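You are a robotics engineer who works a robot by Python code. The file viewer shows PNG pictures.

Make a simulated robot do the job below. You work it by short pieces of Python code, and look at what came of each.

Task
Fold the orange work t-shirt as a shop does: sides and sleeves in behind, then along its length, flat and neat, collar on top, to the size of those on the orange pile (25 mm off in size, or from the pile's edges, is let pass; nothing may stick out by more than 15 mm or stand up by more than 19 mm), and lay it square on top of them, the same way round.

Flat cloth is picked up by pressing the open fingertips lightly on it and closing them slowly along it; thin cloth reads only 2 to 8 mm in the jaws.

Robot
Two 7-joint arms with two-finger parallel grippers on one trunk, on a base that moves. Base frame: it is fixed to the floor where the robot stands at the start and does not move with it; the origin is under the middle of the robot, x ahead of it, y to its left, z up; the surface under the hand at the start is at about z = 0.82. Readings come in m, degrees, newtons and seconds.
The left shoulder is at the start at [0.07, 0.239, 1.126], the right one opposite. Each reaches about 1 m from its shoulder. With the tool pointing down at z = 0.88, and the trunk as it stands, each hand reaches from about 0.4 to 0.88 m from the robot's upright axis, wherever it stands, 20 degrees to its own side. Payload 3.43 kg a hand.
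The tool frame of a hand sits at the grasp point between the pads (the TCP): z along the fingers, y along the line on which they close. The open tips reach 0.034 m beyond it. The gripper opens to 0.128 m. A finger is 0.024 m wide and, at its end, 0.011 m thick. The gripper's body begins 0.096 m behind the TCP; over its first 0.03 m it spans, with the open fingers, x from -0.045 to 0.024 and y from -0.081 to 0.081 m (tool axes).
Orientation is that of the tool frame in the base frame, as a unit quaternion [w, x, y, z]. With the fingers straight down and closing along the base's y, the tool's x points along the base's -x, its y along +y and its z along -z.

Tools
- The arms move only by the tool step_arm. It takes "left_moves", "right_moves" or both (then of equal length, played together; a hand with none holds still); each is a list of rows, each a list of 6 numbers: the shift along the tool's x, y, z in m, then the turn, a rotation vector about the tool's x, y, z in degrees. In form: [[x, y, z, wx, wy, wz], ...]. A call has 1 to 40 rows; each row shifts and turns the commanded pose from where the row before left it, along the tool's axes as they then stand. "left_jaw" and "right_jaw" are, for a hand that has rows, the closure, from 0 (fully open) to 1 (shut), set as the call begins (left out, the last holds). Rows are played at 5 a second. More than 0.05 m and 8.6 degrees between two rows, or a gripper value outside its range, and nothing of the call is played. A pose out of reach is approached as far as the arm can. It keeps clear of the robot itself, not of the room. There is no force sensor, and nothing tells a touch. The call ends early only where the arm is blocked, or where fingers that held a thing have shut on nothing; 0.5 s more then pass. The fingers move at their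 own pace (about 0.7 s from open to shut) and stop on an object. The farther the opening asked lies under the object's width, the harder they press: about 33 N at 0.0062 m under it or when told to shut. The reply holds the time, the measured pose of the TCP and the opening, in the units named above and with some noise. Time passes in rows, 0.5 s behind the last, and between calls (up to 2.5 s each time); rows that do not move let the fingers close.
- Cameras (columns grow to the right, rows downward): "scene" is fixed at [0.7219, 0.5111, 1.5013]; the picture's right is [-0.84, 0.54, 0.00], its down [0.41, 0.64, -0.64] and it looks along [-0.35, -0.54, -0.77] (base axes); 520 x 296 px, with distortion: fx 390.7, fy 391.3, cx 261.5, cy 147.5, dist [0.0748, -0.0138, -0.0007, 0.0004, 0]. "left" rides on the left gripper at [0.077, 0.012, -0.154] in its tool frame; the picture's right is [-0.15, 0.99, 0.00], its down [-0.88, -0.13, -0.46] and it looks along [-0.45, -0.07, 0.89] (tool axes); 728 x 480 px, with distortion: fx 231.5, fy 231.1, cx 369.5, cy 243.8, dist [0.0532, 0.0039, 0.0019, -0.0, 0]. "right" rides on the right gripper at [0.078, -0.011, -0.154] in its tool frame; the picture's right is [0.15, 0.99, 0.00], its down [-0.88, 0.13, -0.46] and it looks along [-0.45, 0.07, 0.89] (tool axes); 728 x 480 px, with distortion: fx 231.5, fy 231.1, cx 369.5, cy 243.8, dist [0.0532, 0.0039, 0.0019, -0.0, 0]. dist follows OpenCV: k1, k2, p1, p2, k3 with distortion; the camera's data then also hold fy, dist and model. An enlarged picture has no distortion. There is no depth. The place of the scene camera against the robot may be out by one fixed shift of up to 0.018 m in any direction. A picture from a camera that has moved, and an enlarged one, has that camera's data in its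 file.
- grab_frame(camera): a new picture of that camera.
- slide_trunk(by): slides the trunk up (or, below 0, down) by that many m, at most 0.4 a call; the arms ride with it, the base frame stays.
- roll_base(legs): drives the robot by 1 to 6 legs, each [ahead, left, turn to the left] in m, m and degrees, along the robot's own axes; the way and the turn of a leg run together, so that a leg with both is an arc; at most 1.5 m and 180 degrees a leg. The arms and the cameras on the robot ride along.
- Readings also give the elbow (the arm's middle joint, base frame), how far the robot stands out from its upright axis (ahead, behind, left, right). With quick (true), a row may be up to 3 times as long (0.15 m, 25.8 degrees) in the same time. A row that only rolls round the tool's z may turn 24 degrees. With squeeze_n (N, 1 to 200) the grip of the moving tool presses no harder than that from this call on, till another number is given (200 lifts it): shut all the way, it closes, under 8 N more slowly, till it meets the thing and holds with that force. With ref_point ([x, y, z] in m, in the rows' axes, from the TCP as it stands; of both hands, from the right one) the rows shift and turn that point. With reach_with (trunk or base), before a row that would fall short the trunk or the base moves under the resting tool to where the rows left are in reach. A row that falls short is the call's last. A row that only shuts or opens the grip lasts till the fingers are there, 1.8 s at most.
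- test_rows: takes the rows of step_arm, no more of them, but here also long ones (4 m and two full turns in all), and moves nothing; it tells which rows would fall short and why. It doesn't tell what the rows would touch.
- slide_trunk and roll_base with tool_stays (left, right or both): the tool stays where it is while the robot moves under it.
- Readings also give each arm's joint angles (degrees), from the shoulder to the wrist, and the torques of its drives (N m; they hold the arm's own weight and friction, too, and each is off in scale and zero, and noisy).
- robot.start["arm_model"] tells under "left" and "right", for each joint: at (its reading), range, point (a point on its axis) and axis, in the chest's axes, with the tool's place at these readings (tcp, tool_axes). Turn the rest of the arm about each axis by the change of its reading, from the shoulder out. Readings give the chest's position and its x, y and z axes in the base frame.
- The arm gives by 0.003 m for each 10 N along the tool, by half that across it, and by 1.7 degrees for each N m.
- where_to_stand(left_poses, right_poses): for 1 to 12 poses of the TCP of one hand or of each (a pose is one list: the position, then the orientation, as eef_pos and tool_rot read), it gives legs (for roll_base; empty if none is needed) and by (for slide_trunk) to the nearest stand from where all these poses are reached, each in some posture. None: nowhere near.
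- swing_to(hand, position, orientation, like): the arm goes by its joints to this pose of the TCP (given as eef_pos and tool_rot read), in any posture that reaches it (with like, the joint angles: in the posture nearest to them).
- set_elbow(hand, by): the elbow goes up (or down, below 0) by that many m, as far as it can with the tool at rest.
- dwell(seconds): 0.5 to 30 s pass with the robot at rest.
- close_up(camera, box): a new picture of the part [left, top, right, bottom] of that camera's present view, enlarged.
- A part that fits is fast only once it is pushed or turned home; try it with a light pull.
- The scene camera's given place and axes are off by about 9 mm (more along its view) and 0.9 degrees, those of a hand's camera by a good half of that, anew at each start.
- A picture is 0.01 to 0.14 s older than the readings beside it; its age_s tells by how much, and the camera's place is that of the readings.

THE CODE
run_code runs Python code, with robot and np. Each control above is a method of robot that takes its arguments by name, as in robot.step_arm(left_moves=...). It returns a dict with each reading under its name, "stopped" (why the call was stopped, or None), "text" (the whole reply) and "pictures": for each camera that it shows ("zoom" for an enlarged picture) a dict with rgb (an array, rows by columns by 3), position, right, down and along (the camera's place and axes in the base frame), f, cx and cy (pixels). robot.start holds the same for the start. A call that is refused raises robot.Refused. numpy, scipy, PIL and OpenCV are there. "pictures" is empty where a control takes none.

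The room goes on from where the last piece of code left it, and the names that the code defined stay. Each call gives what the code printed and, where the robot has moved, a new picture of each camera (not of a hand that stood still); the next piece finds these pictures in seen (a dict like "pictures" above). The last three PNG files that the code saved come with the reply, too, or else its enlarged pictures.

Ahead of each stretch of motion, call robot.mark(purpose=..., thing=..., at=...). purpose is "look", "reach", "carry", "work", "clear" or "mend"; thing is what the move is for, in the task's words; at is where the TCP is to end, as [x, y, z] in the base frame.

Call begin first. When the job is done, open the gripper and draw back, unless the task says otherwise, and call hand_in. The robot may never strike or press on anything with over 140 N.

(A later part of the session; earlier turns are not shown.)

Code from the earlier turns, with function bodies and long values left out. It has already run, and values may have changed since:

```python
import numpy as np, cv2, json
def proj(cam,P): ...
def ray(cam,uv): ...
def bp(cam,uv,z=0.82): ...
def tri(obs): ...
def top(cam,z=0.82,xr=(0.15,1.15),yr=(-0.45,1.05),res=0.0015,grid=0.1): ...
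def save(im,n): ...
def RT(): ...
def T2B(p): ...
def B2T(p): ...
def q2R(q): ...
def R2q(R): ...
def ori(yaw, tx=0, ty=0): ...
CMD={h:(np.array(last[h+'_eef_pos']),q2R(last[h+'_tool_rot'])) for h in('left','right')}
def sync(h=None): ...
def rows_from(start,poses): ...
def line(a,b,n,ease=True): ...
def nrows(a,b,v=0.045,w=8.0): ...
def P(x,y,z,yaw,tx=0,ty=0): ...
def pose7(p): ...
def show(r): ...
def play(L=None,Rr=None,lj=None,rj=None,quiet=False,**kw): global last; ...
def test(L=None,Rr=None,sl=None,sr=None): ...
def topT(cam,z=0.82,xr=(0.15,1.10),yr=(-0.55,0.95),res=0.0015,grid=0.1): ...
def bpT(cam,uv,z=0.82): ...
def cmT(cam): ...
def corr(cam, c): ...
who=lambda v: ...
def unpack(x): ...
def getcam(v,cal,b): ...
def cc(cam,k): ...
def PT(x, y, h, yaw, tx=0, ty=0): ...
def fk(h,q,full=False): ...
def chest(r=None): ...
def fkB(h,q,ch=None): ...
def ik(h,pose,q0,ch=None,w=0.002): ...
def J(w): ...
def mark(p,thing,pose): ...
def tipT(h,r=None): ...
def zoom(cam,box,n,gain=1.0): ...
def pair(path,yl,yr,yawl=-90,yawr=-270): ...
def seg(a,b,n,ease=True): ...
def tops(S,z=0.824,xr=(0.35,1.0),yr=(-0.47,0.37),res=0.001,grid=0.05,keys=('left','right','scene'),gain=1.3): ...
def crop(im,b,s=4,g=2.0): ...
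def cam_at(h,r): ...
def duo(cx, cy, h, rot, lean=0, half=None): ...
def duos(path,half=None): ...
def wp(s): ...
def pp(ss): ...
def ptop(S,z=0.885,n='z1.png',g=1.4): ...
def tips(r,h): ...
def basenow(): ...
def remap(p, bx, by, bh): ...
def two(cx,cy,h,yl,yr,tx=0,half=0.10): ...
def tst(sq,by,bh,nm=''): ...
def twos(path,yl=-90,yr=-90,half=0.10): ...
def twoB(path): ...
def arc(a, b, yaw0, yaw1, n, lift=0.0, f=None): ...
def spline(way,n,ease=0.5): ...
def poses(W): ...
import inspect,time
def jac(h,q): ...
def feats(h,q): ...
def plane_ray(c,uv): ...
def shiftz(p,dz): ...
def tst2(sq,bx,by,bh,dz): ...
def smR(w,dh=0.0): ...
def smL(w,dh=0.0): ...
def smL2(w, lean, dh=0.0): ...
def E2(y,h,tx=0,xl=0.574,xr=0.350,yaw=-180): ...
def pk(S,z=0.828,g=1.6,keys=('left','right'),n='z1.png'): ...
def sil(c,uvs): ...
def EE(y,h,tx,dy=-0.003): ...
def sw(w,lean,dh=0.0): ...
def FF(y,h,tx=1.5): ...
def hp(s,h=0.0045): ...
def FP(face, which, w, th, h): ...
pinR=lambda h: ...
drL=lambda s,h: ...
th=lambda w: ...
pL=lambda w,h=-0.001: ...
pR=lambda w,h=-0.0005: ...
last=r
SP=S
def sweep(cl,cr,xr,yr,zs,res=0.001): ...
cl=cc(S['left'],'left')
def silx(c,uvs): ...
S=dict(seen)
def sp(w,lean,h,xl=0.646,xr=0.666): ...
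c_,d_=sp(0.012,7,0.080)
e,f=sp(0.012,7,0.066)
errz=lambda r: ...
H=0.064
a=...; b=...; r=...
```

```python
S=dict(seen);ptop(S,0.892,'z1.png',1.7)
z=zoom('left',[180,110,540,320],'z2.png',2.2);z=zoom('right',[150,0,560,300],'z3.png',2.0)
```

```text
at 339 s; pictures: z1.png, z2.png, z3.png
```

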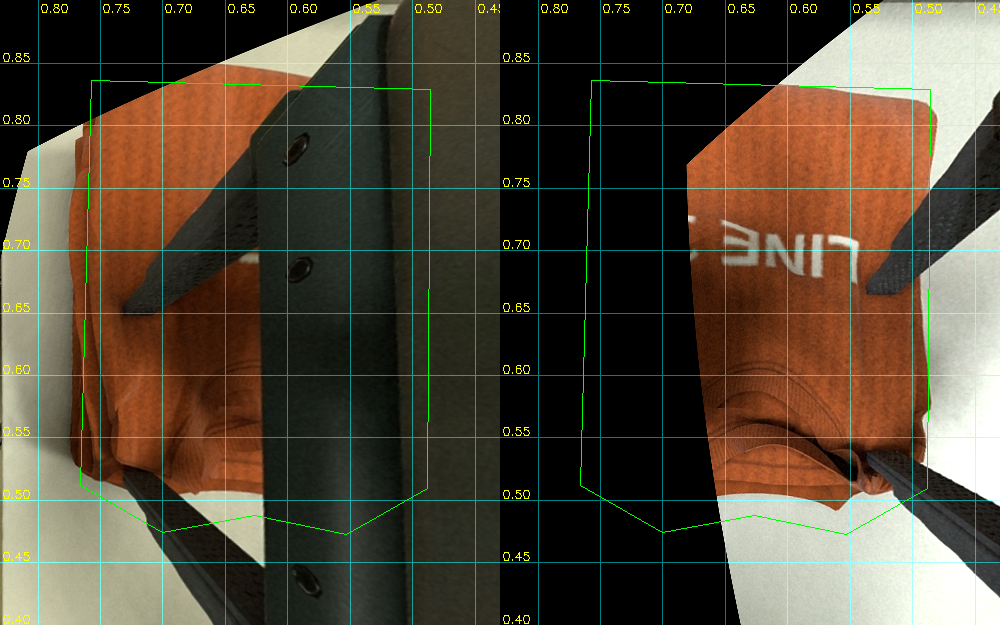

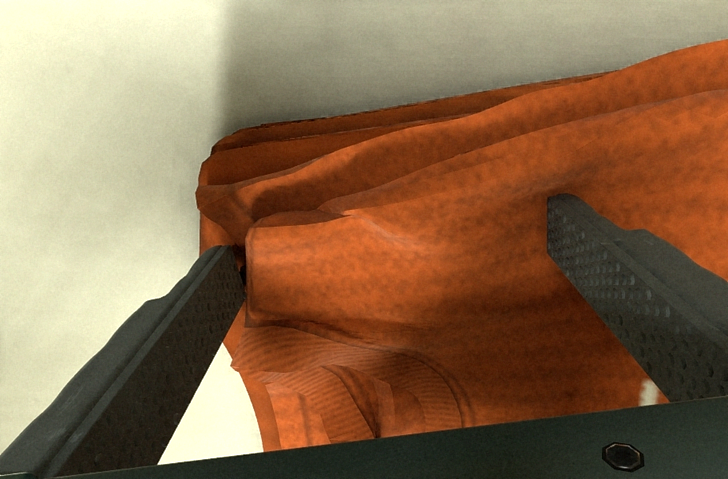

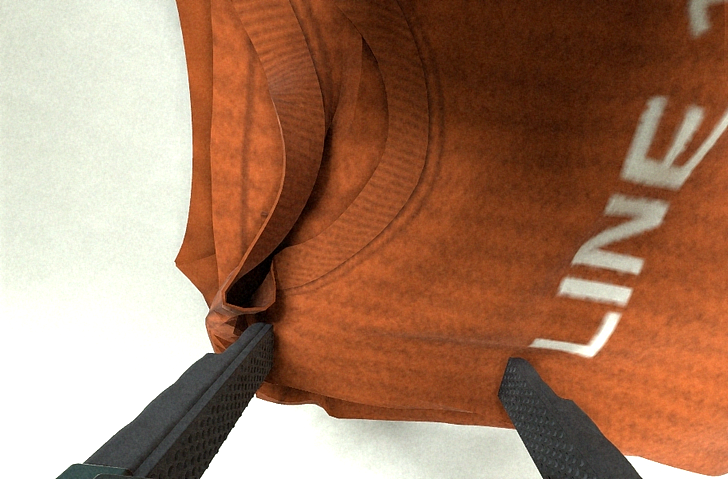

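```python
c0=cc(robot.start['pictures']['left'],'left')
P=bp(c0,[(437,95),(476,188),(388,172),(316,181),(327,177),(362,254),(373,245)],0.822)
t1,t2=P[0,:2],P[1,:2];u=(t2-t1)/np.linalg.norm(t2-t1);nrm=np.array([-u[1],u[0]]);m=(t1+t2)/2
print('flat shirt: dist from tips line',np.round(np.abs((P[2:,:2]-m)@nrm),3),'tips apart',round(np.linalg.norm(t2-t1),3))
a=np.clip(top(cl,0.87,(0.44,0.88),(0.45,0.80),0.0007,0.05)*1.7,0,255).astype(np.uint8) if False else None
crn=cc(S['right'],'right')
b=np.clip(top(crn,0.893,(0.44,0.88),(0.45,0.80),0.0006,0.025)*1.8,0,255).astype(np.uint8)
pp=np.clip(top(cc(SP['right'],'right'),0.87,(0.44,0.88),(0.45,0.80),0.0006,0.025)*1.8,0,255).astype(np.uint8)
save(np.hstack([b,pp]),'z1.png')
save(np.clip(top(c0,0.822,(0.35,0.85),(-0.05,0.45),0.0008,0.05)*1.6,0,255).astype(np.uint8),'z2.png')
```

```text
flat shirt: dist from tips line [0.11  0.217 0.198 0.23  0.202] tips apart 0.154
at 339 s; pictures: z1.png, z2.png
```

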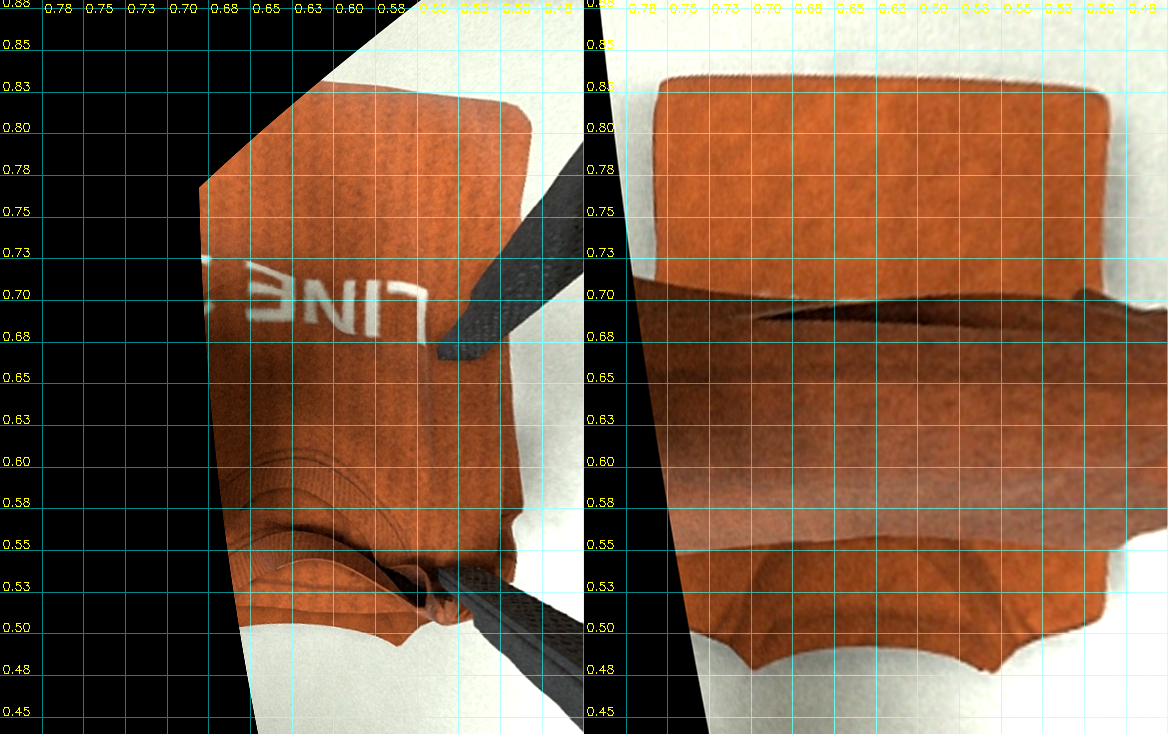

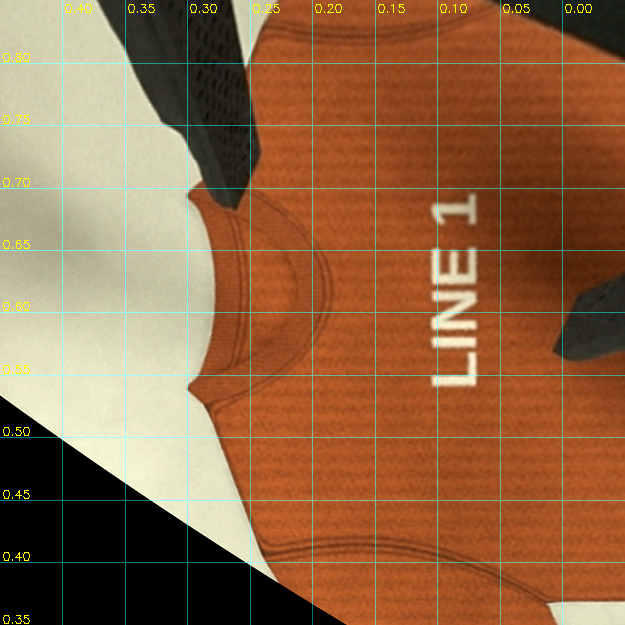

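```python
def sp2(w,lean,h,xl=0.606,xr=0.606):
    hh=h+(w/2+0.008)*np.sin(np.radians(lean))
    return [PT(xl-w/2,0.703,hh,-90.7,0,lean)],[PT(xr-w/2,0.530,hh,-90.7,0,lean)]
a,b=sp(0.124,3,0.078);c_,d_=sp(0.124,3,0.105)
r=play(a+c_,b+d_,quiet=True)
a,b=sp2(0.012,7,0.108);c_,d_=sp2(0.012,7,0.100)
L1=line(CMD['left'],a[0],3)+c_;R1=line(CMD['right'],b[0],3)+d_
test(L1+sp2(0.012,7,0.064)[0]+sp2(0.124,2.5,0.064)[0],R1+sp2(0.012,7,0.064)[1]+sp2(0.124,2.5,0.064)[1])
r=play(L1,R1,lj=J(0.012),rj=J(0.012))
```

```text
every row is in reach
left T [0.6033 0.7038 0.9563] err [-0.0009  0.0008  0.0008] ang 0.12 w 0.0121 q [96.7, 29.3, -113.7, 91.0, 101.3, -73.6, -39.3] tau [23.07, -0.59, 9.68, -2.53, 0.34, -0.08, 0.08] elb [-0.012, 1.022, 1.309]
right T [0.6031 0.5314 0.9556] err [-0.001   0.0014  0.0001] ang 0.26 w 0.0121 q [82.5, 14.2, -91.6, 85.0, -90.2, 87.3, -12.2] tau [28.2, -0.53, 7.28, 0.21, 0.14, -0.08, 0.44] elb [0.39, 0.405, 1.221]
t 341.5 stopped None chest [-0.1854, 0.4296, 1.2766] base [-0.1905, 0.4233, 30.5]
at 341 s; pictures: scene, right, left
```

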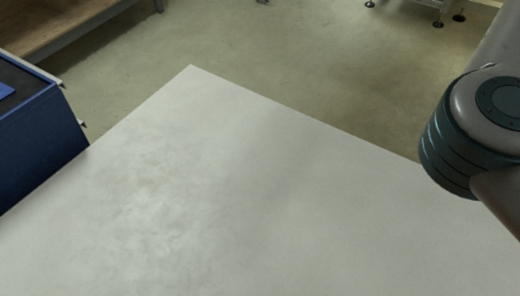

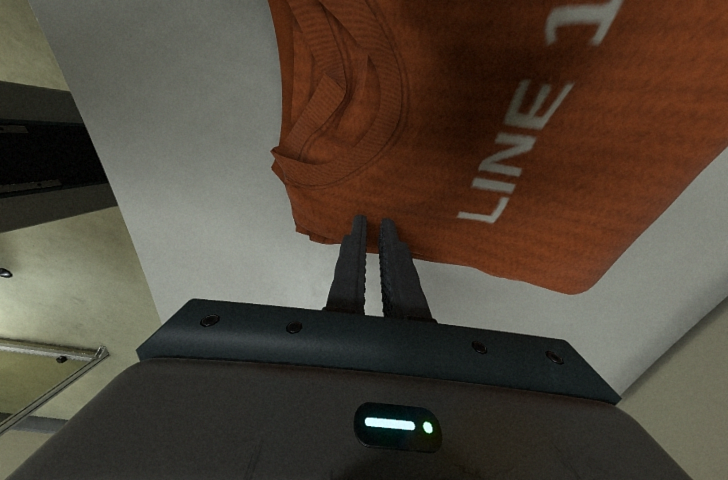

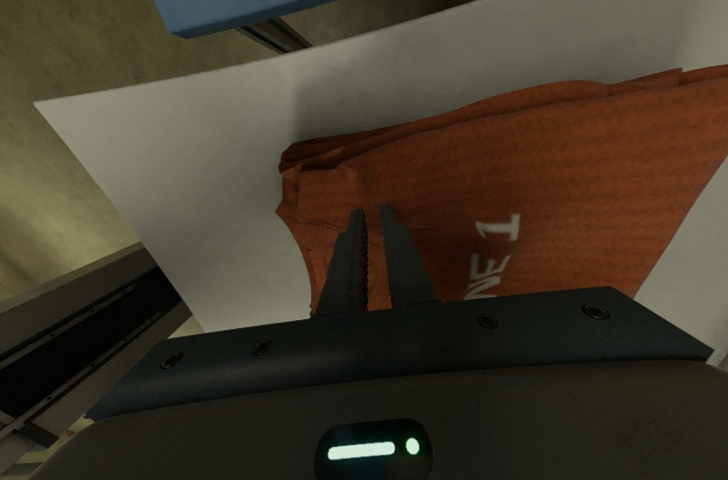

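```python
S=dict(seen);ptop(S,0.895,'z1.png',1.7)
z=zoom('left',[180,110,540,320],'z2.png',2.2);z=zoom('right',[150,0,560,300],'z3.png',2.0)
```

```text
at 341 s; pictures: z1.png, z2.png, z3.png
```

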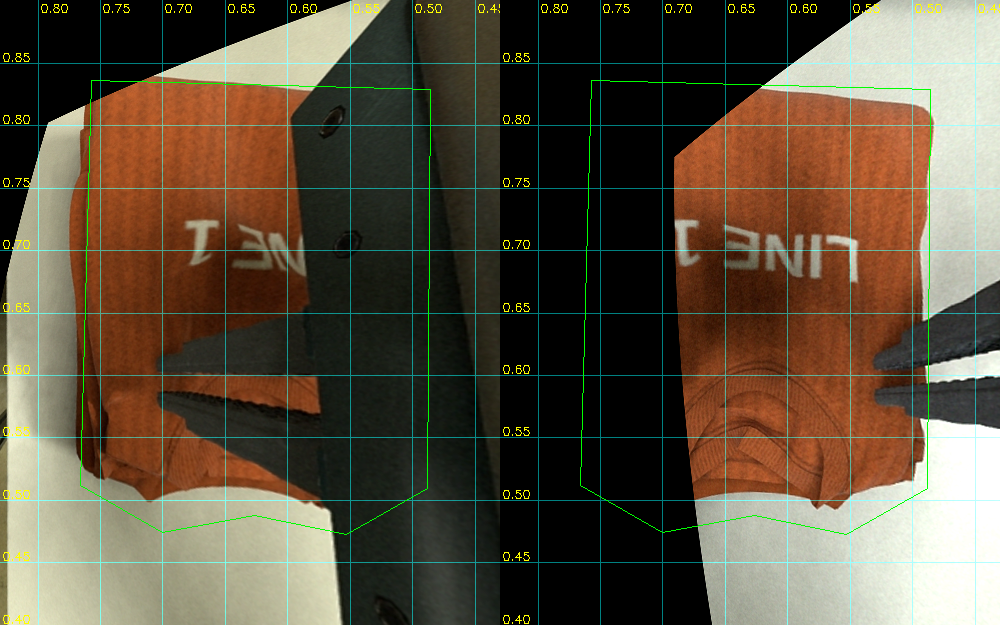

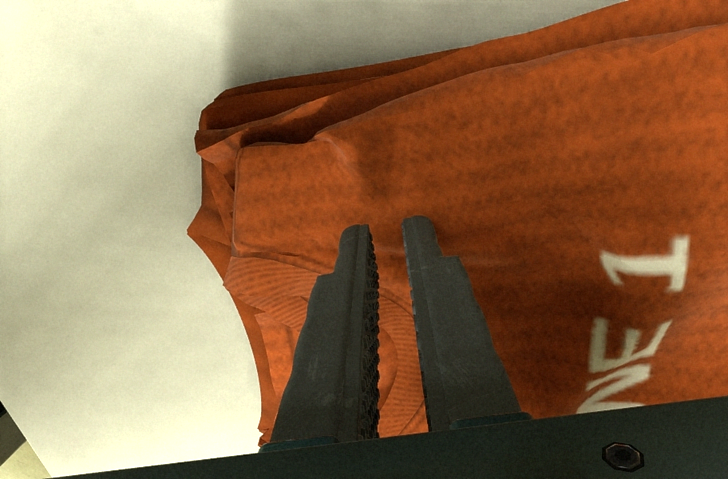

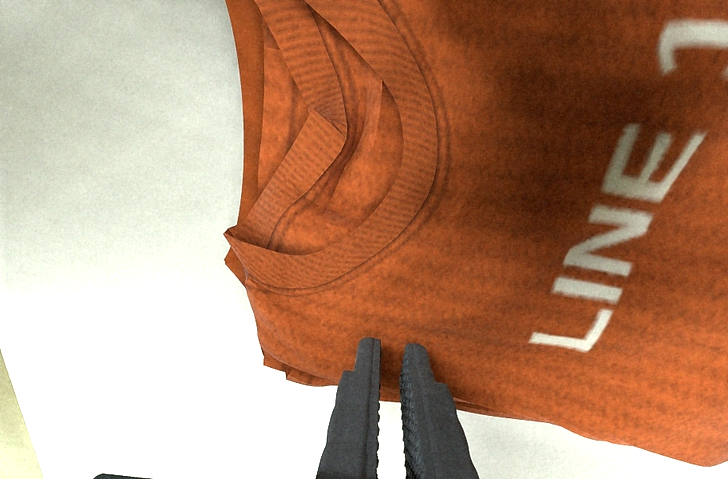

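```python
cl=cc(S['left'],'left');cr=cc(S['right'],'right');print(np.round(cl['position'],3),np.round(cr['position'],3))
zs_=np.arange(0.875,0.935,0.001)
for xr,yr in[((0.675,0.74),(0.645,0.70)),((0.675,0.74),(0.59,0.65))]:
    print(xr,yr,sweep(cl,cr,xr,yr,zs_,0.0005))
zl=zoom('left',[440,170,600,310],'z1.png',2.4);zr=zoom('right',[490,0,650,140],'z2.png',2.2)
zr2=zoom('right',[260,0,420,200],'z3.png',2.2)
```

```text
[0.629 0.774 1.103] [0.609 0.61  1.114]
(0.675, 0.74) (0.645, 0.7) (np.float64(0.911), np.float64(0.48))
(0.675, 0.74) (0.59, 0.65) (np.float64(0.899), np.float64(0.38))
at 341 s; pictures: z1.png, z2.png, z3.png
```

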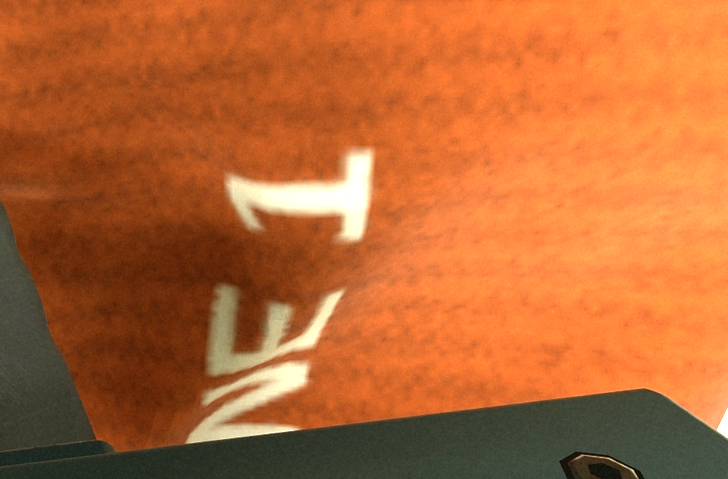

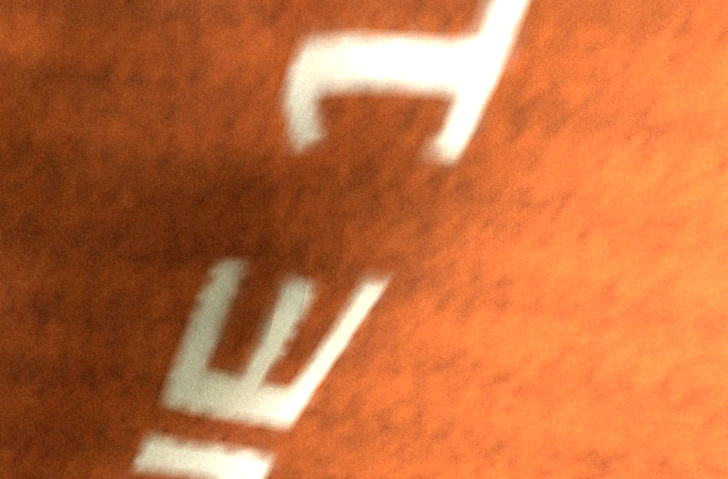

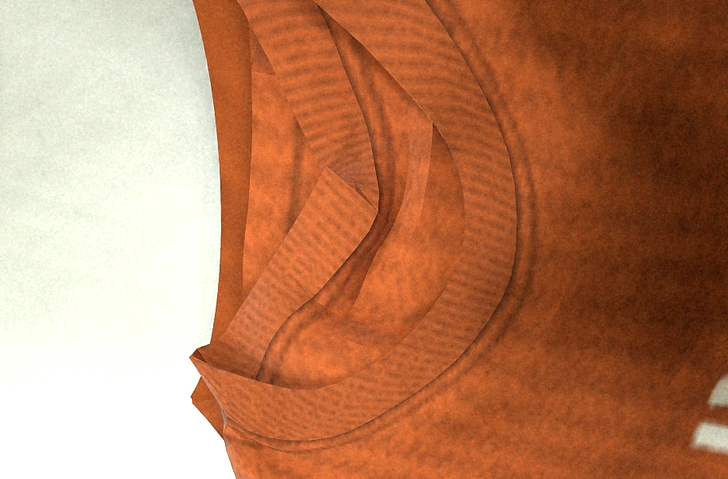

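```python
a_=cc(zl,'left');b_=cc(zr,'right')
for a,b in[((228,175),(303,36)),((252,229),(302,152)),((360,240),(455,162)),((217,285),(213,263)),((344,291),(389,279)),((311,348),(294,427)),((207,372),(163,401))]:
    p,e=tri([(a_,[a]),(b_,[b])]);print(np.round(p,4),np.round(e,4))
```

```text
[0.6852 0.6831 0.9047] [0.0006 0.0006]
[0.6919 0.667  0.9051] [0.0005 0.0005]
[0.7146 0.6659 0.9139] [0.0006 0.0006]
[0.6843 0.6489 0.9023] [0.0007 0.0007]
[0.7141 0.6488 0.91  ] [0.0006 0.0006]
[0.7126 0.6229 0.8993] [0. 0.]
[0.6814 0.6236 0.9082] [0.0003 0.0003]
at 341 s; pictures: none, as the robot has not moved
```

```python
def sp3(w,lean,h,x=0.612,y=0.632): return PT(x-w/2,y,h+(w/2+0.008)*np.sin(np.radians(lean)),-90.7,0,lean)
R1=poses(spline([(0.60,0.53,0.1017,-90.7,0,7),(0.64,0.49,0.125,-90,0,0),(0.73,0.485,0.14,-90,0,-10),(0.775,0.50,0.14,-90,0,-15)],8))
L1=[CMD['left']]*2+line(CMD['left'],sp3(0.012,6,0.098),3)+[sp3(0.012,6,0.084),sp3(0.012,6,0.070),sp3(0.012,6,0.063)]
test(L1+[sp3(0.116,1.5,0.063)],R1+[R1[-1]])
mark('work','orange work t-shirt',sp3(0.116,1.5,0.063))
r=play(L1,R1,rj=1,quiet=True);print(errz(r))
assert not r['stopped']
for w,ln_ in((0.03,4.5),(0.05,3),(0.072,2.2),(0.094,1.8),(0.116,1.5)):
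    r=play([sp3(w,ln_,0.063)],lj=J(w),quiet=True);print(w,errz(r),r['left_joint torques'][0])
r=play([sp3(0.116,1.5,0.078),sp3(0.116,1,0.11),PT(0.57,0.65,0.15,-90,0,-2),PT(0.60,0.675,0.175,-90,0,-5)],quiet=True)
```

```text
every row is in reach
[np.float64(0.0029), np.float64(0.0001)]
0.03 [np.float64(0.0026), np.float64(-0.0)] 20.6
0.05 [np.float64(0.0023), np.float64(-0.0002)] 20.56
0.072 [np.float64(0.0021), np.float64(0.0002)] 20.67
0.094 [np.float64(0.0017), np.float64(-0.0002)] 20.88
0.116 [np.float64(0.0016), np.float64(-0.0001)] 20.77
at 350 s; pictures: scene, right, left
```

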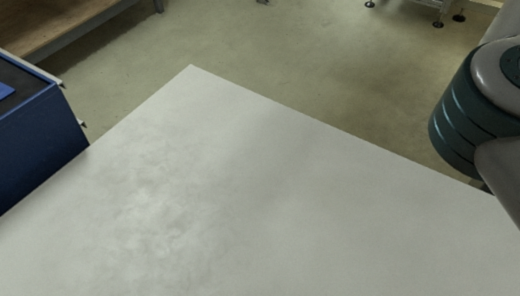

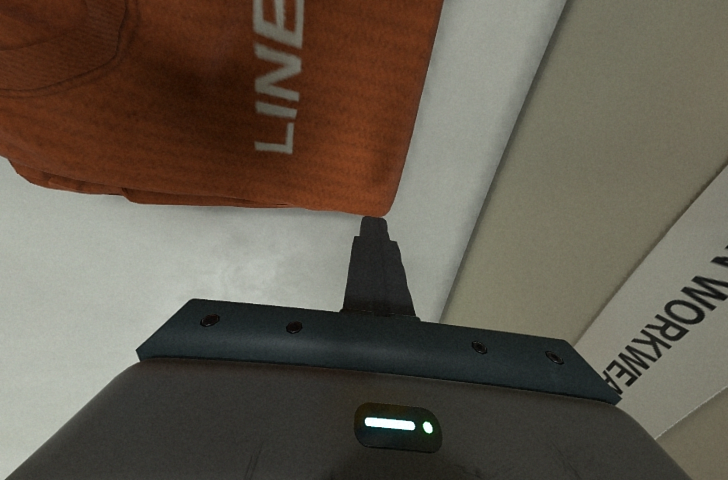

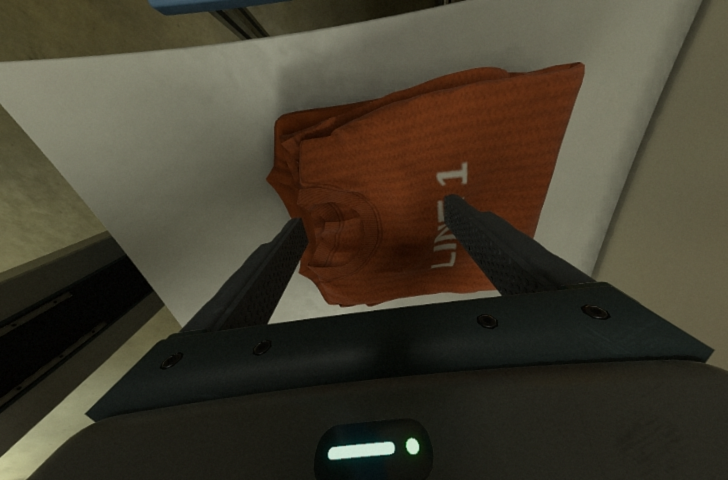

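```python
S={k:robot.grab_frame(camera=k)['pictures'][k] for k in('left','right')};ptop(S,0.895,'z1.png',1.7)
z=zoom('left',[230,120,520,320],'z2.png',2.2);z=zoom('right',[60,0,520,300],'z3.png',2.0)
```

```text
at 350 s; pictures: z1.png, z2.png, z3.png
```

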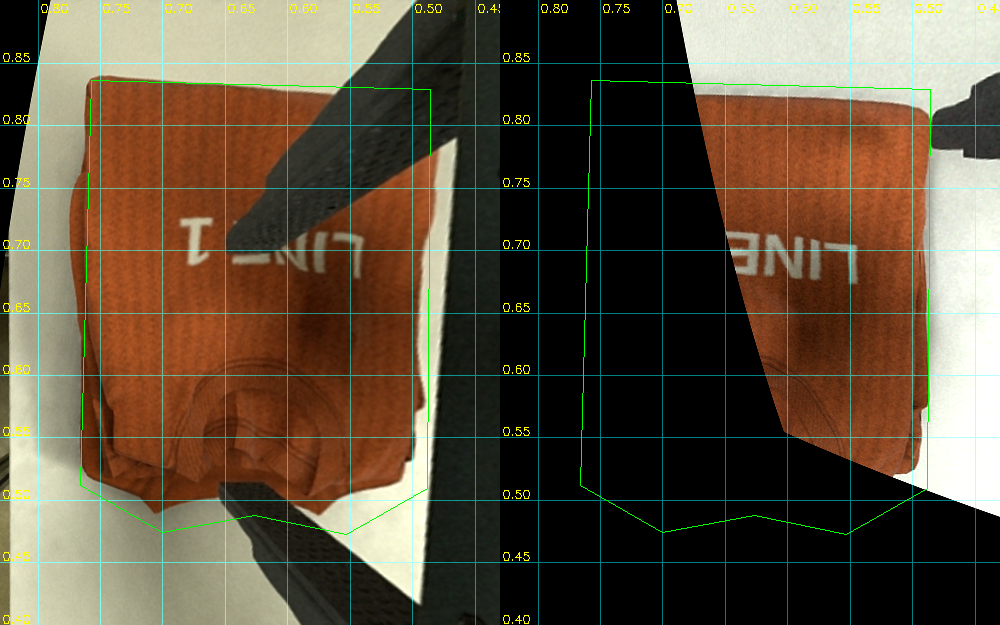

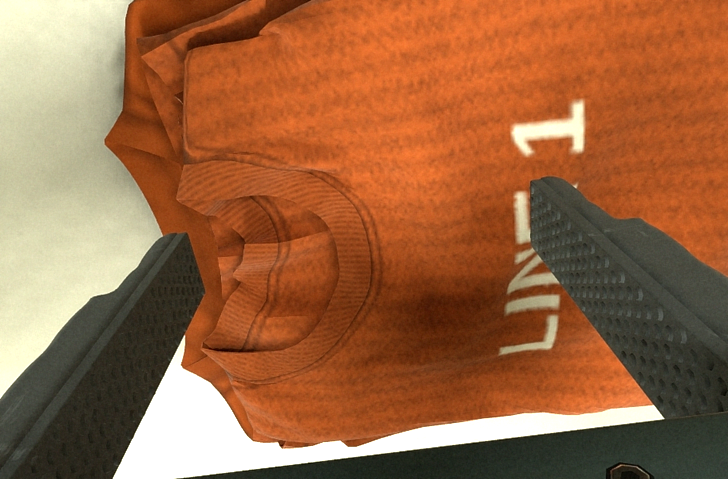

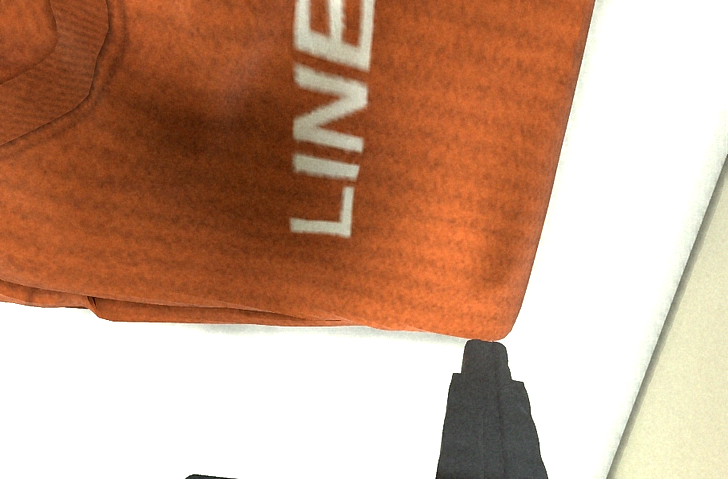

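```python
def shots(k,xr=(0.46,0.86),yr=(0.46,0.79),z=0.9,size=(240,158)):
    base=cc(robot.grab_frame(camera=k)['pictures'][k],k)
    Y,X=np.meshgrid(np.linspace(*yr,30),np.linspace(*xr,30));uv=proj(base,np.stack([X,Y,np.full_like(X,z)],-1)).reshape(-1,2)
    uv=uv[np.isfinite(uv).all(1)];uv=uv[(uv[:,0]>0)&(uv[:,0]<728)&(uv[:,1]>0)&(uv[:,1]<330)]
    u0,v0=uv.min(0);u1,v1=uv.max(0);out=[]
    nu=int(np.ceil((u1-u0)/(size[0]*0.85)));nv=int(np.ceil((v1-v0)/(size[1]*0.85)))
    for uc in u0+(np.arange(nu)+0.5)*(u1-u0)/nu:
        for vc in v0+(np.arange(nv)+0.5)*(v1-v0)/nv:
            l=int(np.clip(uc-size[0]/2,0,728-size[0]));t=int(np.clip(vc-size[1]/2,0,480-size[1]))
            out.append(cc(robot.close_up(camera=k,box=[l,t,l+size[0],t+size[1]])['pictures']['zoom'],k))
    for c_ in out:
        im=c_['rgb'].astype(np.float32);g=np.log(im[...,0]+im[...,1]+8)
        m=((im[...,0]>1.45*im[...,1])&(im[...,0]>25))|((im.min(2)>60)&(im.max(2)<1.4*im.min(2))&False)
        m=cv2.morphologyEx(m.astype(np.uint8),cv2.MORPH_CLOSE,np.ones((3,3)))
        c_['g']=cv2.GaussianBlur(g,(0,0),1.0);c_['m']=m.astype(np.float32)
    return out
def ortho(sh,z,xr,yr,res):
    xs=np.arange(xr[1],xr[0],-res);ys=np.arange(yr[1],yr[0],-res);Y,X=np.meshgrid(ys,xs);P=np.stack([X,Y,np.full_like(X,z)],-1)
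    G=np.zeros(X.shape,np.float32);W=np.zeros_like(G)
    for c_ in sh:
        D=P-c_['position'];d=D@c_['along'];u=(c_['f']*(D@c_['right'])/d+c_['cx']).astype(np.float32);v=(c_['f']*(D@c_['down'])/d+c_['cy']).astype(np.float32)
        g=cv2.remap(c_['g'],u,v,cv2.INTER_LINEAR);m=(cv2.remap(c_['m'],u,v,cv2.INTER_LINEAR)>0.99).astype(np.float32)
        hp_=(g-cv2.GaussianBlur(g*m,(0,0),0.003/res)/(cv2.GaussianBlur(m,(0,0),0.003/res)+1e-6))*m
        G+=np.clip(hp_,-0.08,0.08);W+=m
    return G/np.maximum(W,1),(W>0).astype(np.float32)
def hmap(A,B,xr=(0.46,0.86),yr=(0.46,0.79),res=0.0007,zs=np.arange(0.862,0.94,0.0012),win=0.006,shift=(0,0)):
    C=[];bl=lambda x:cv2.GaussianBlur(x,(0,0),win/res)
    for z_ in zs:
        a,ma=ortho(A,z_,xr,yr,res);b,mb=ortho(B,z_,(xr[0]+shift[0],xr[1]+shift[0]),(yr[0]+shift[1],yr[1]+shift[1]),res)
        n0=min(a.shape[0],b.shape[0]);n1=min(a.shape[1],b.shape[1]);a,ma,b,mb=[x[:n0,:n1] for x in(a,ma,b,mb)]
        m=ma*mb;c_=bl(a*b*m)/np.sqrt(bl(a*a*m)*bl(b*b*m)+1e-12);c_[(bl(m)<0.45)|(m==0)]=0;C.append(c_)
    C=np.array(C);return zs[C.argmax(0)],C.max(0)
def hshow(Z,Q,n,xr=(0.46,0.86),yr=(0.46,0.79),res=0.0007,thr=0.35,step=0.025):
    im=cv2.applyColorMap(np.clip((Z-0.865)/0.06*255,0,255).astype(np.uint8),cv2.COLORMAP_TURBO)[...,::-1].copy();im[Q<thr]=30
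    im=cv2.resize(im,None,fx=1.5,fy=1.5,interpolation=cv2.INTER_NEAREST)
    for x in np.arange(0.475,0.86,step):
        r_=int((xr[1]-x)/res);cv2.putText(im,'%.3f'%x,(0,int(r_*1.5)+4),0,0.33,(255,255,255),1)
        for y in np.arange(0.475,0.78,step):
            c_=int((yr[1]-y)/res)
            if x<0.48: cv2.putText(im,'%.0f'%(y*1000),(int(c_*1.5)-10,10),0,0.33,(255,255,255),1)
            if r_<Z.shape[0] and c_<Z.shape[1] and Q[r_,c_]>thr: cv2.putText(im,'%.0f'%((Z[r_,c_]-0.88)*1000),(int(c_*1.5)-8,int(r_*1.5)+4),0,0.42,(0,0,0),1)
    save(im,n)
t0=time.time();A1=shots('left');B1=shots('right');print(len(A1),len(B1),time.time()-t0)
best=[]
for sx in(-0.002,-0.001,0,0.001,0.002):
    Z,Q=hmap(A1,B1,(0.60,0.80),(0.51,0.62),0.001,np.arange(0.88,0.93,0.002),shift=(sx,sx));best.append((round(float(Q.mean()),3),sx))
print(best);sx=max(best)[1]
Z,Q=hmap(A1,B1,shift=(sx,sx));hshow(Z,Q,'h1.png');print(time.time()-t0)
```

```text
9 6 9.028831005096436
[(0.24, -0.002), (0.356, -0.001), (0.221, 0), (0.191, 0.001), (0.221, 0.002)]
35.726481914520264
at 350 s; pictures: h1.png
```

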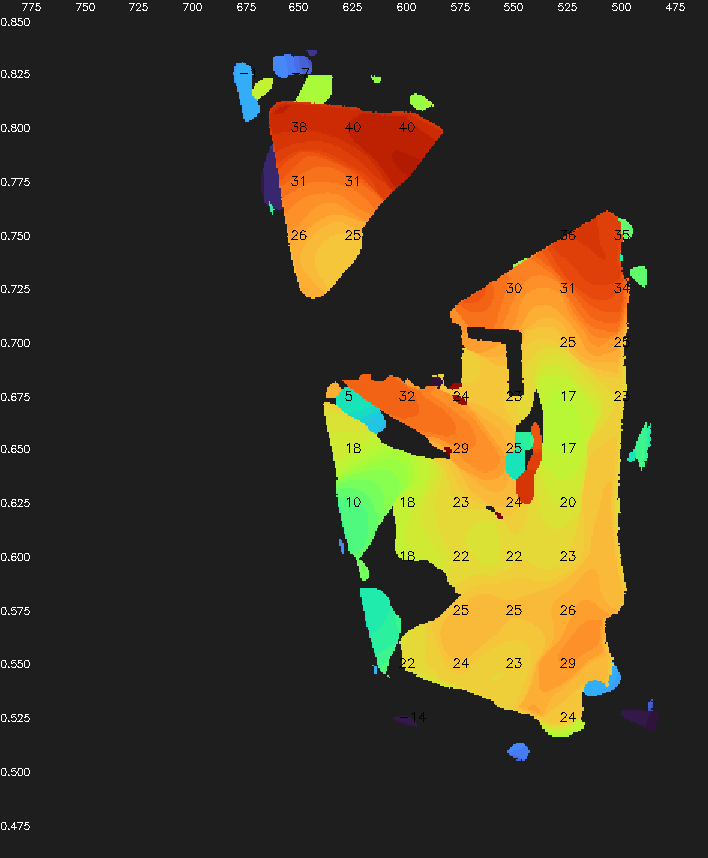

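```python
def pat(x,y,h,lean=-14): return PT(x,y,h+0.011*np.sin(np.radians(abs(lean))),-90.7,0,lean)
L1=poses(spline([(0.60,0.675,0.175,-90,0,-5),(0.74,0.725,0.155,-90.5,0,-11),(0.826,0.742,0.122,-90.7,0,-14)],8))
R1=[CMD['right']]*4+line(CMD['right'],pat(0.809,0.507,0.119),4)
dn=(0.102,0.086,0.072,0.062,0.062,0.062)
L1+=[pat(0.827,0.742,h) for h in dn];R1+=[pat(0.810,0.507,h) for h in dn]
test(L1,R1)
mark('work','orange work t-shirt',L1[-1])
r=play(L1,R1,lj=1);print(errz(r))
```

```text
every row is in reach
left T [0.8177 0.7418 0.9222] err [-0.0011 -0.0002  0.0045] ang 0.19 w 0.0 q [87.7, 16.9, -110.0, 50.1, 94.8, -60.1, -62.1] tau [23.19, 1.19, 4.99, -3.11, -0.06, -0.12, 0.07] elb [0.06, 0.962, 1.247]
right T [0.8005 0.5082 0.9218] err [-0.0013  0.0012  0.0041] ang 0.36 w 0.0 q [81.8, 8.1, -94.9, 56.3, -105.7, 72.4, -31.1] tau [25.55, -0.5, 3.7, -0.37, 0.19, 0.09, 0.37] elb [0.371, 0.446, 1.211]
t 353.2 stopped None chest [-0.1864, 0.4282, 1.2751] base [-0.1905, 0.4233, 30.5]
[np.float64(0.0045), np.float64(0.0041)]
at 353 s; pictures: scene, right, left
```

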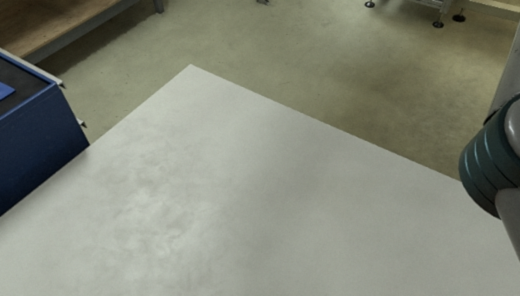

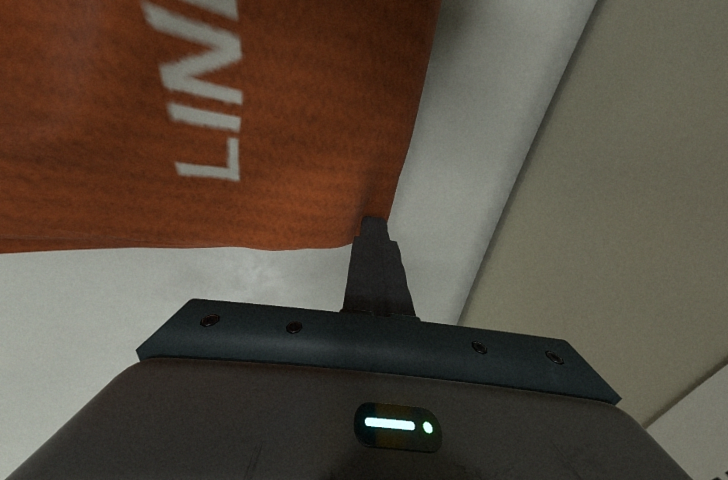

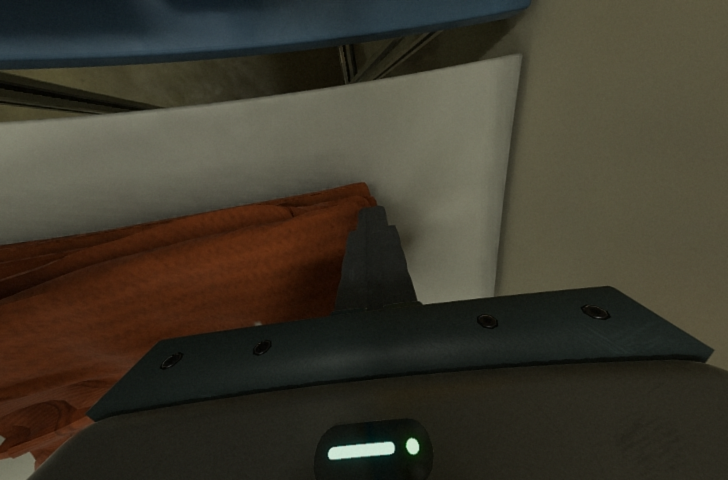

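```python
L1=[pat(0.827,0.742,0.08),pat(0.826,0.741,0.11),pat(0.82,0.737,0.14),pat(0.815,0.735,0.16)]
R1=[pat(0.810,0.507,0.08),pat(0.810,0.512,0.11),pat(0.81,0.54,0.14),pat(0.81,0.562,0.16)]
r=play(L1,R1)
```

```text
left T [0.8066 0.7362 1.0162] err [-0.0002  0.0012  0.0005] ang 0.28 w 0.0 q [96.3, 20.1, -109.9, 59.3, 96.4, -66.0, -57.7] tau [27.19, -0.32, 8.14, -3.21, 0.15, 0.17, 0.1] elb [0.043, 0.978, 1.312]
right T [0.8018 0.5629 1.0158] err [0.     0.0009 0.0001] ang 0.21 w 0.0 q [88.5, 1.7, -92.2, 51.0, -101.7, 79.4, -32.0] tau [32.7, -0.49, 5.36, -0.22, -0.27, -0.25, 0.44] elb [0.351, 0.49, 1.265]
t 354.8 stopped None chest [-0.1848, 0.4298, 1.2768] base [-0.1905, 0.4233, 30.5]
at 355 s; pictures: scene, right, left
```

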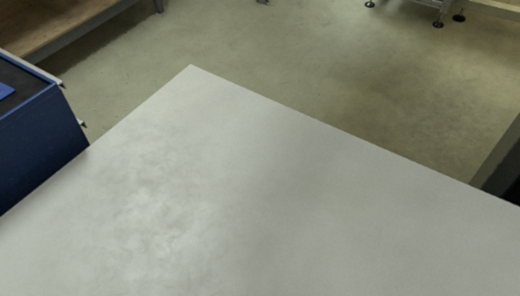

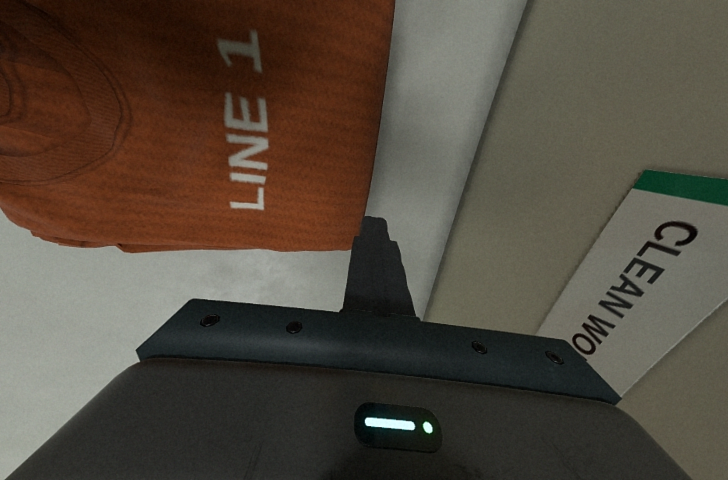

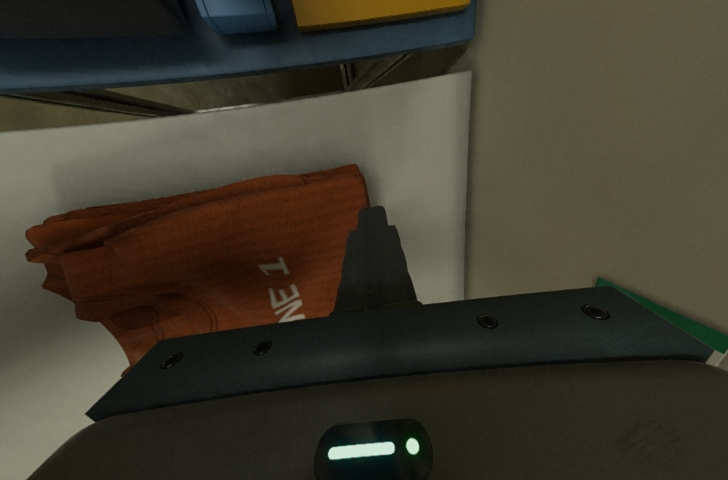

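```python
S=dict(seen);ptop(S,0.895,'z1.png',1.7)
def hm(A,B,n,box=((0.70,0.80),(0.62,0.72)),**kw):
    best=[]
    for sx in(-0.002,-0.001,0,0.001,0.002):
        Z,Q=hmap(A,B,box[0],box[1],0.001,np.arange(0.88,0.93,0.002),shift=(sx,0));best.append((round(float(Q.mean()),3),sx))
    print(best);sx=max(best)[1]
    Z,Q=hmap(A,B,shift=(sx,0),**kw);hshow(Z,Q,n);return Z,Q
A2=shots('left');B2=shots('right')
z=zoom('left',[230,110,430,240],'z2.png',2.2)
Z,Q=hm(A2,B2,'h1.png')
```

```text
[(0.429, -0.002), (0.554, -0.001), (0.398, 0), (0.324, 0.001), (0.293, 0.002)]
at 355 s; pictures: z1.png, z2.png, h1.png
```

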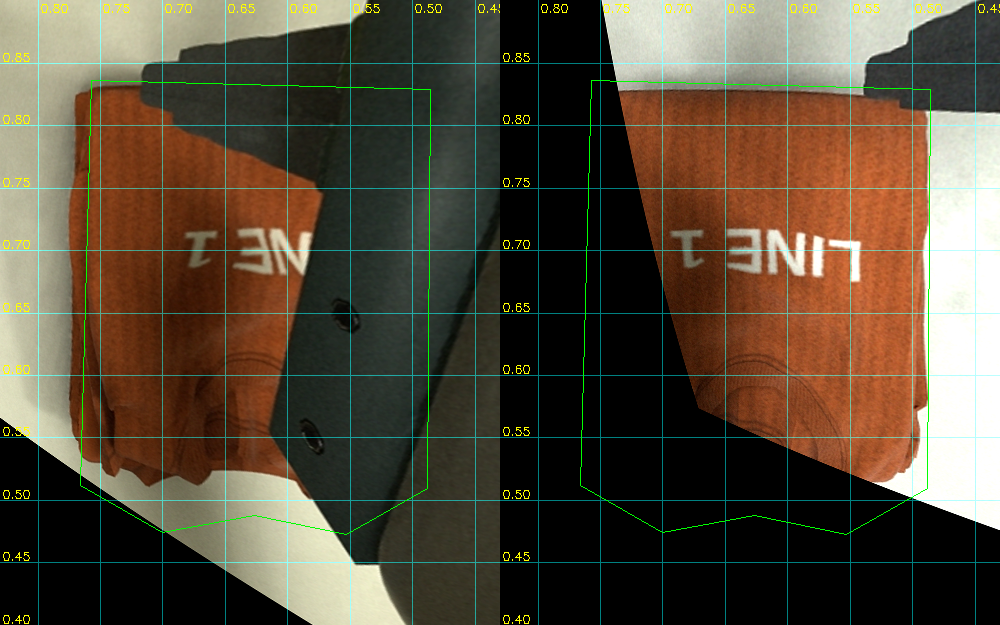

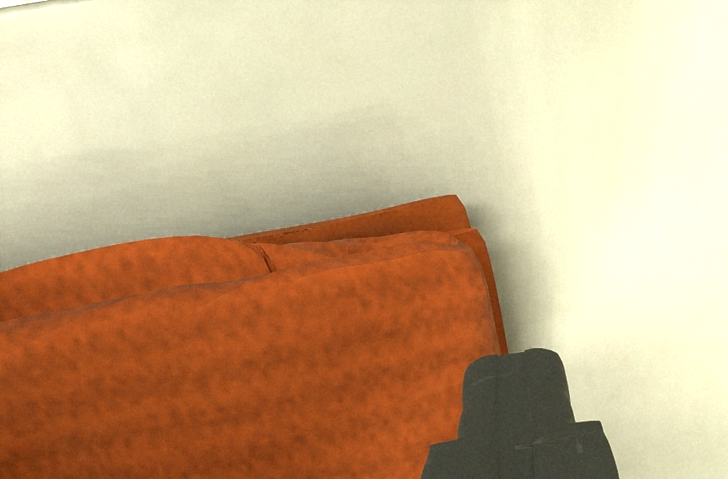

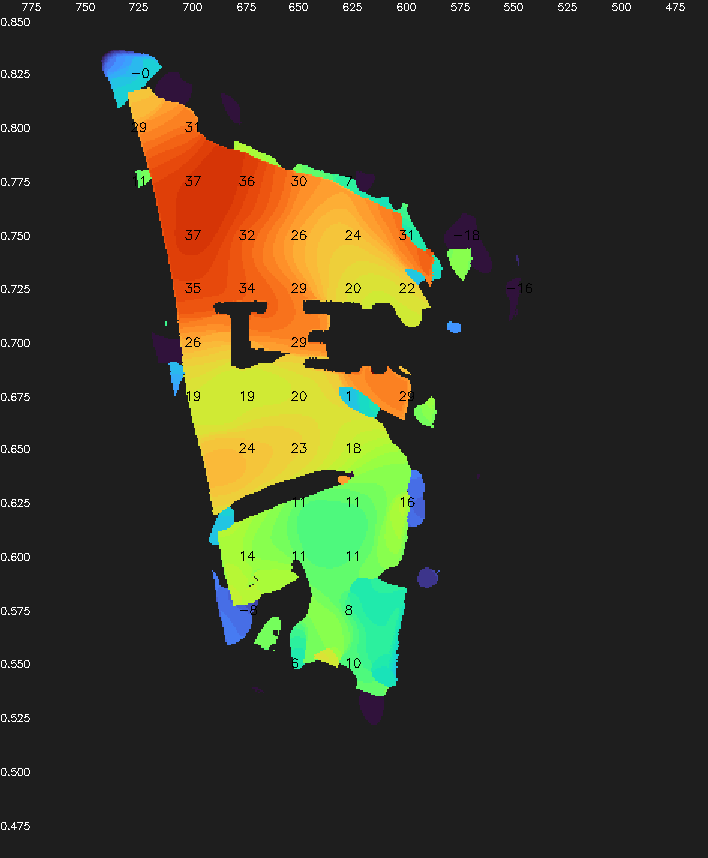

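```python
L1=poses(spline([(0.815,0.735,0.1627,-90.7,0,-14),(0.66,0.727,0.15,-90.7,0,-6),(0.56,0.72,0.128,-90.7,0,-1),(0.541,0.718,0.105,-90.7,0,0)],9))
R1=poses(spline([(0.81,0.562,0.1627,-90.7,0,-14),(0.66,0.54,0.15,-90.7,0,-6),(0.56,0.526,0.128,-90.7,0,-1),(0.541,0.524,0.105,-90.7,0,0)],9))
test(L1,R1)
mark('work','orange work t-shirt',PT(0.519,0.742,0.0645,-90.7))
r=play(L1,R1)
```

```text
every row is in reach
left T [0.5405 0.7193 0.9591] err [-0.0005  0.0013  0.0001] ang 0.49 w 0.0 q [100.8, 37.2, -117.5, 110.6, 90.3, -67.4, -25.3] tau [20.42, -1.79, 8.88, -1.95, 0.2, 0.02, 0.15] elb [-0.066, 1.051, 1.327]
right T [0.5411 0.5257 0.9595] err [0.0001 0.0017 0.0005] ang 0.12 w 0.0 q [83.2, 17.1, -93.1, 103.4, -97.8, 86.4, 3.7] tau [26.78, -0.52, 7.57, 0.58, 0.06, -0.02, 0.42] elb [0.398, 0.385, 1.223]
t 358.1 stopped None chest [-0.186, 0.4294, 1.274] base [-0.1905, 0.4233, 30.5]
at 358 s; pictures: scene, right, left
```

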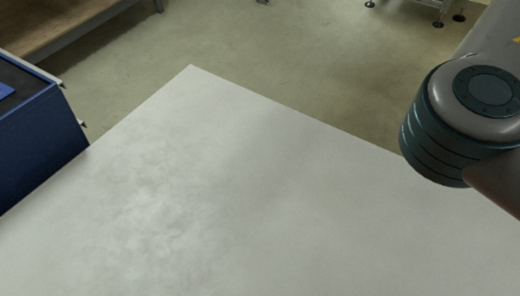

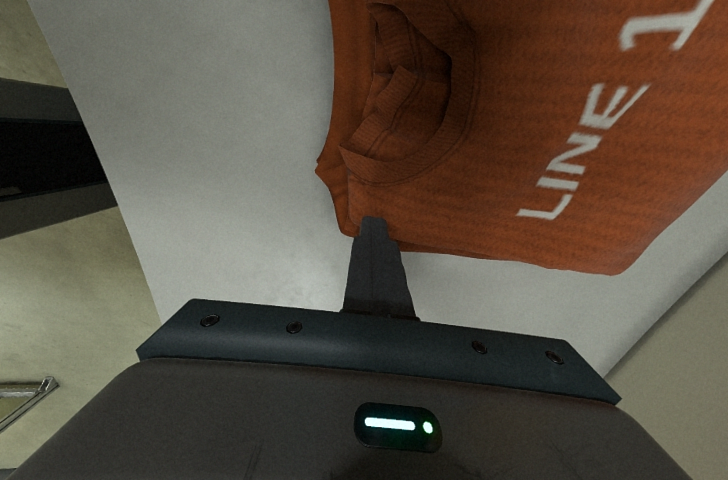

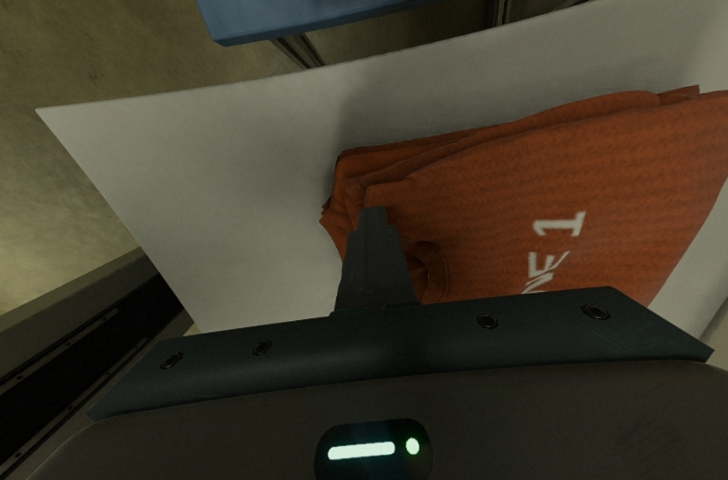

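```python
S=dict(seen);cl=cc(S['left'],'left');cr=cc(S['right'],'right')
a=np.clip(top(cl,0.899,(0.47,0.65),(0.62,0.79),0.0003,0.02)*2.0,0,255).astype(np.uint8);b=np.clip(top(cr,0.899,(0.47,0.65),(0.47,0.70),0.0003,0.02)*2.0,0,255).astype(np.uint8)
n=min(len(a),len(b));save(np.hstack([a[:n],b[:n]]),'z1.png')
z=zoom('left',[310,130,480,250],'z2.png',2.4);z=zoom('right',[300,20,540,270],'z3.png',2.2)
```

```text
at 358 s; pictures: z1.png, z2.png, z3.png
```

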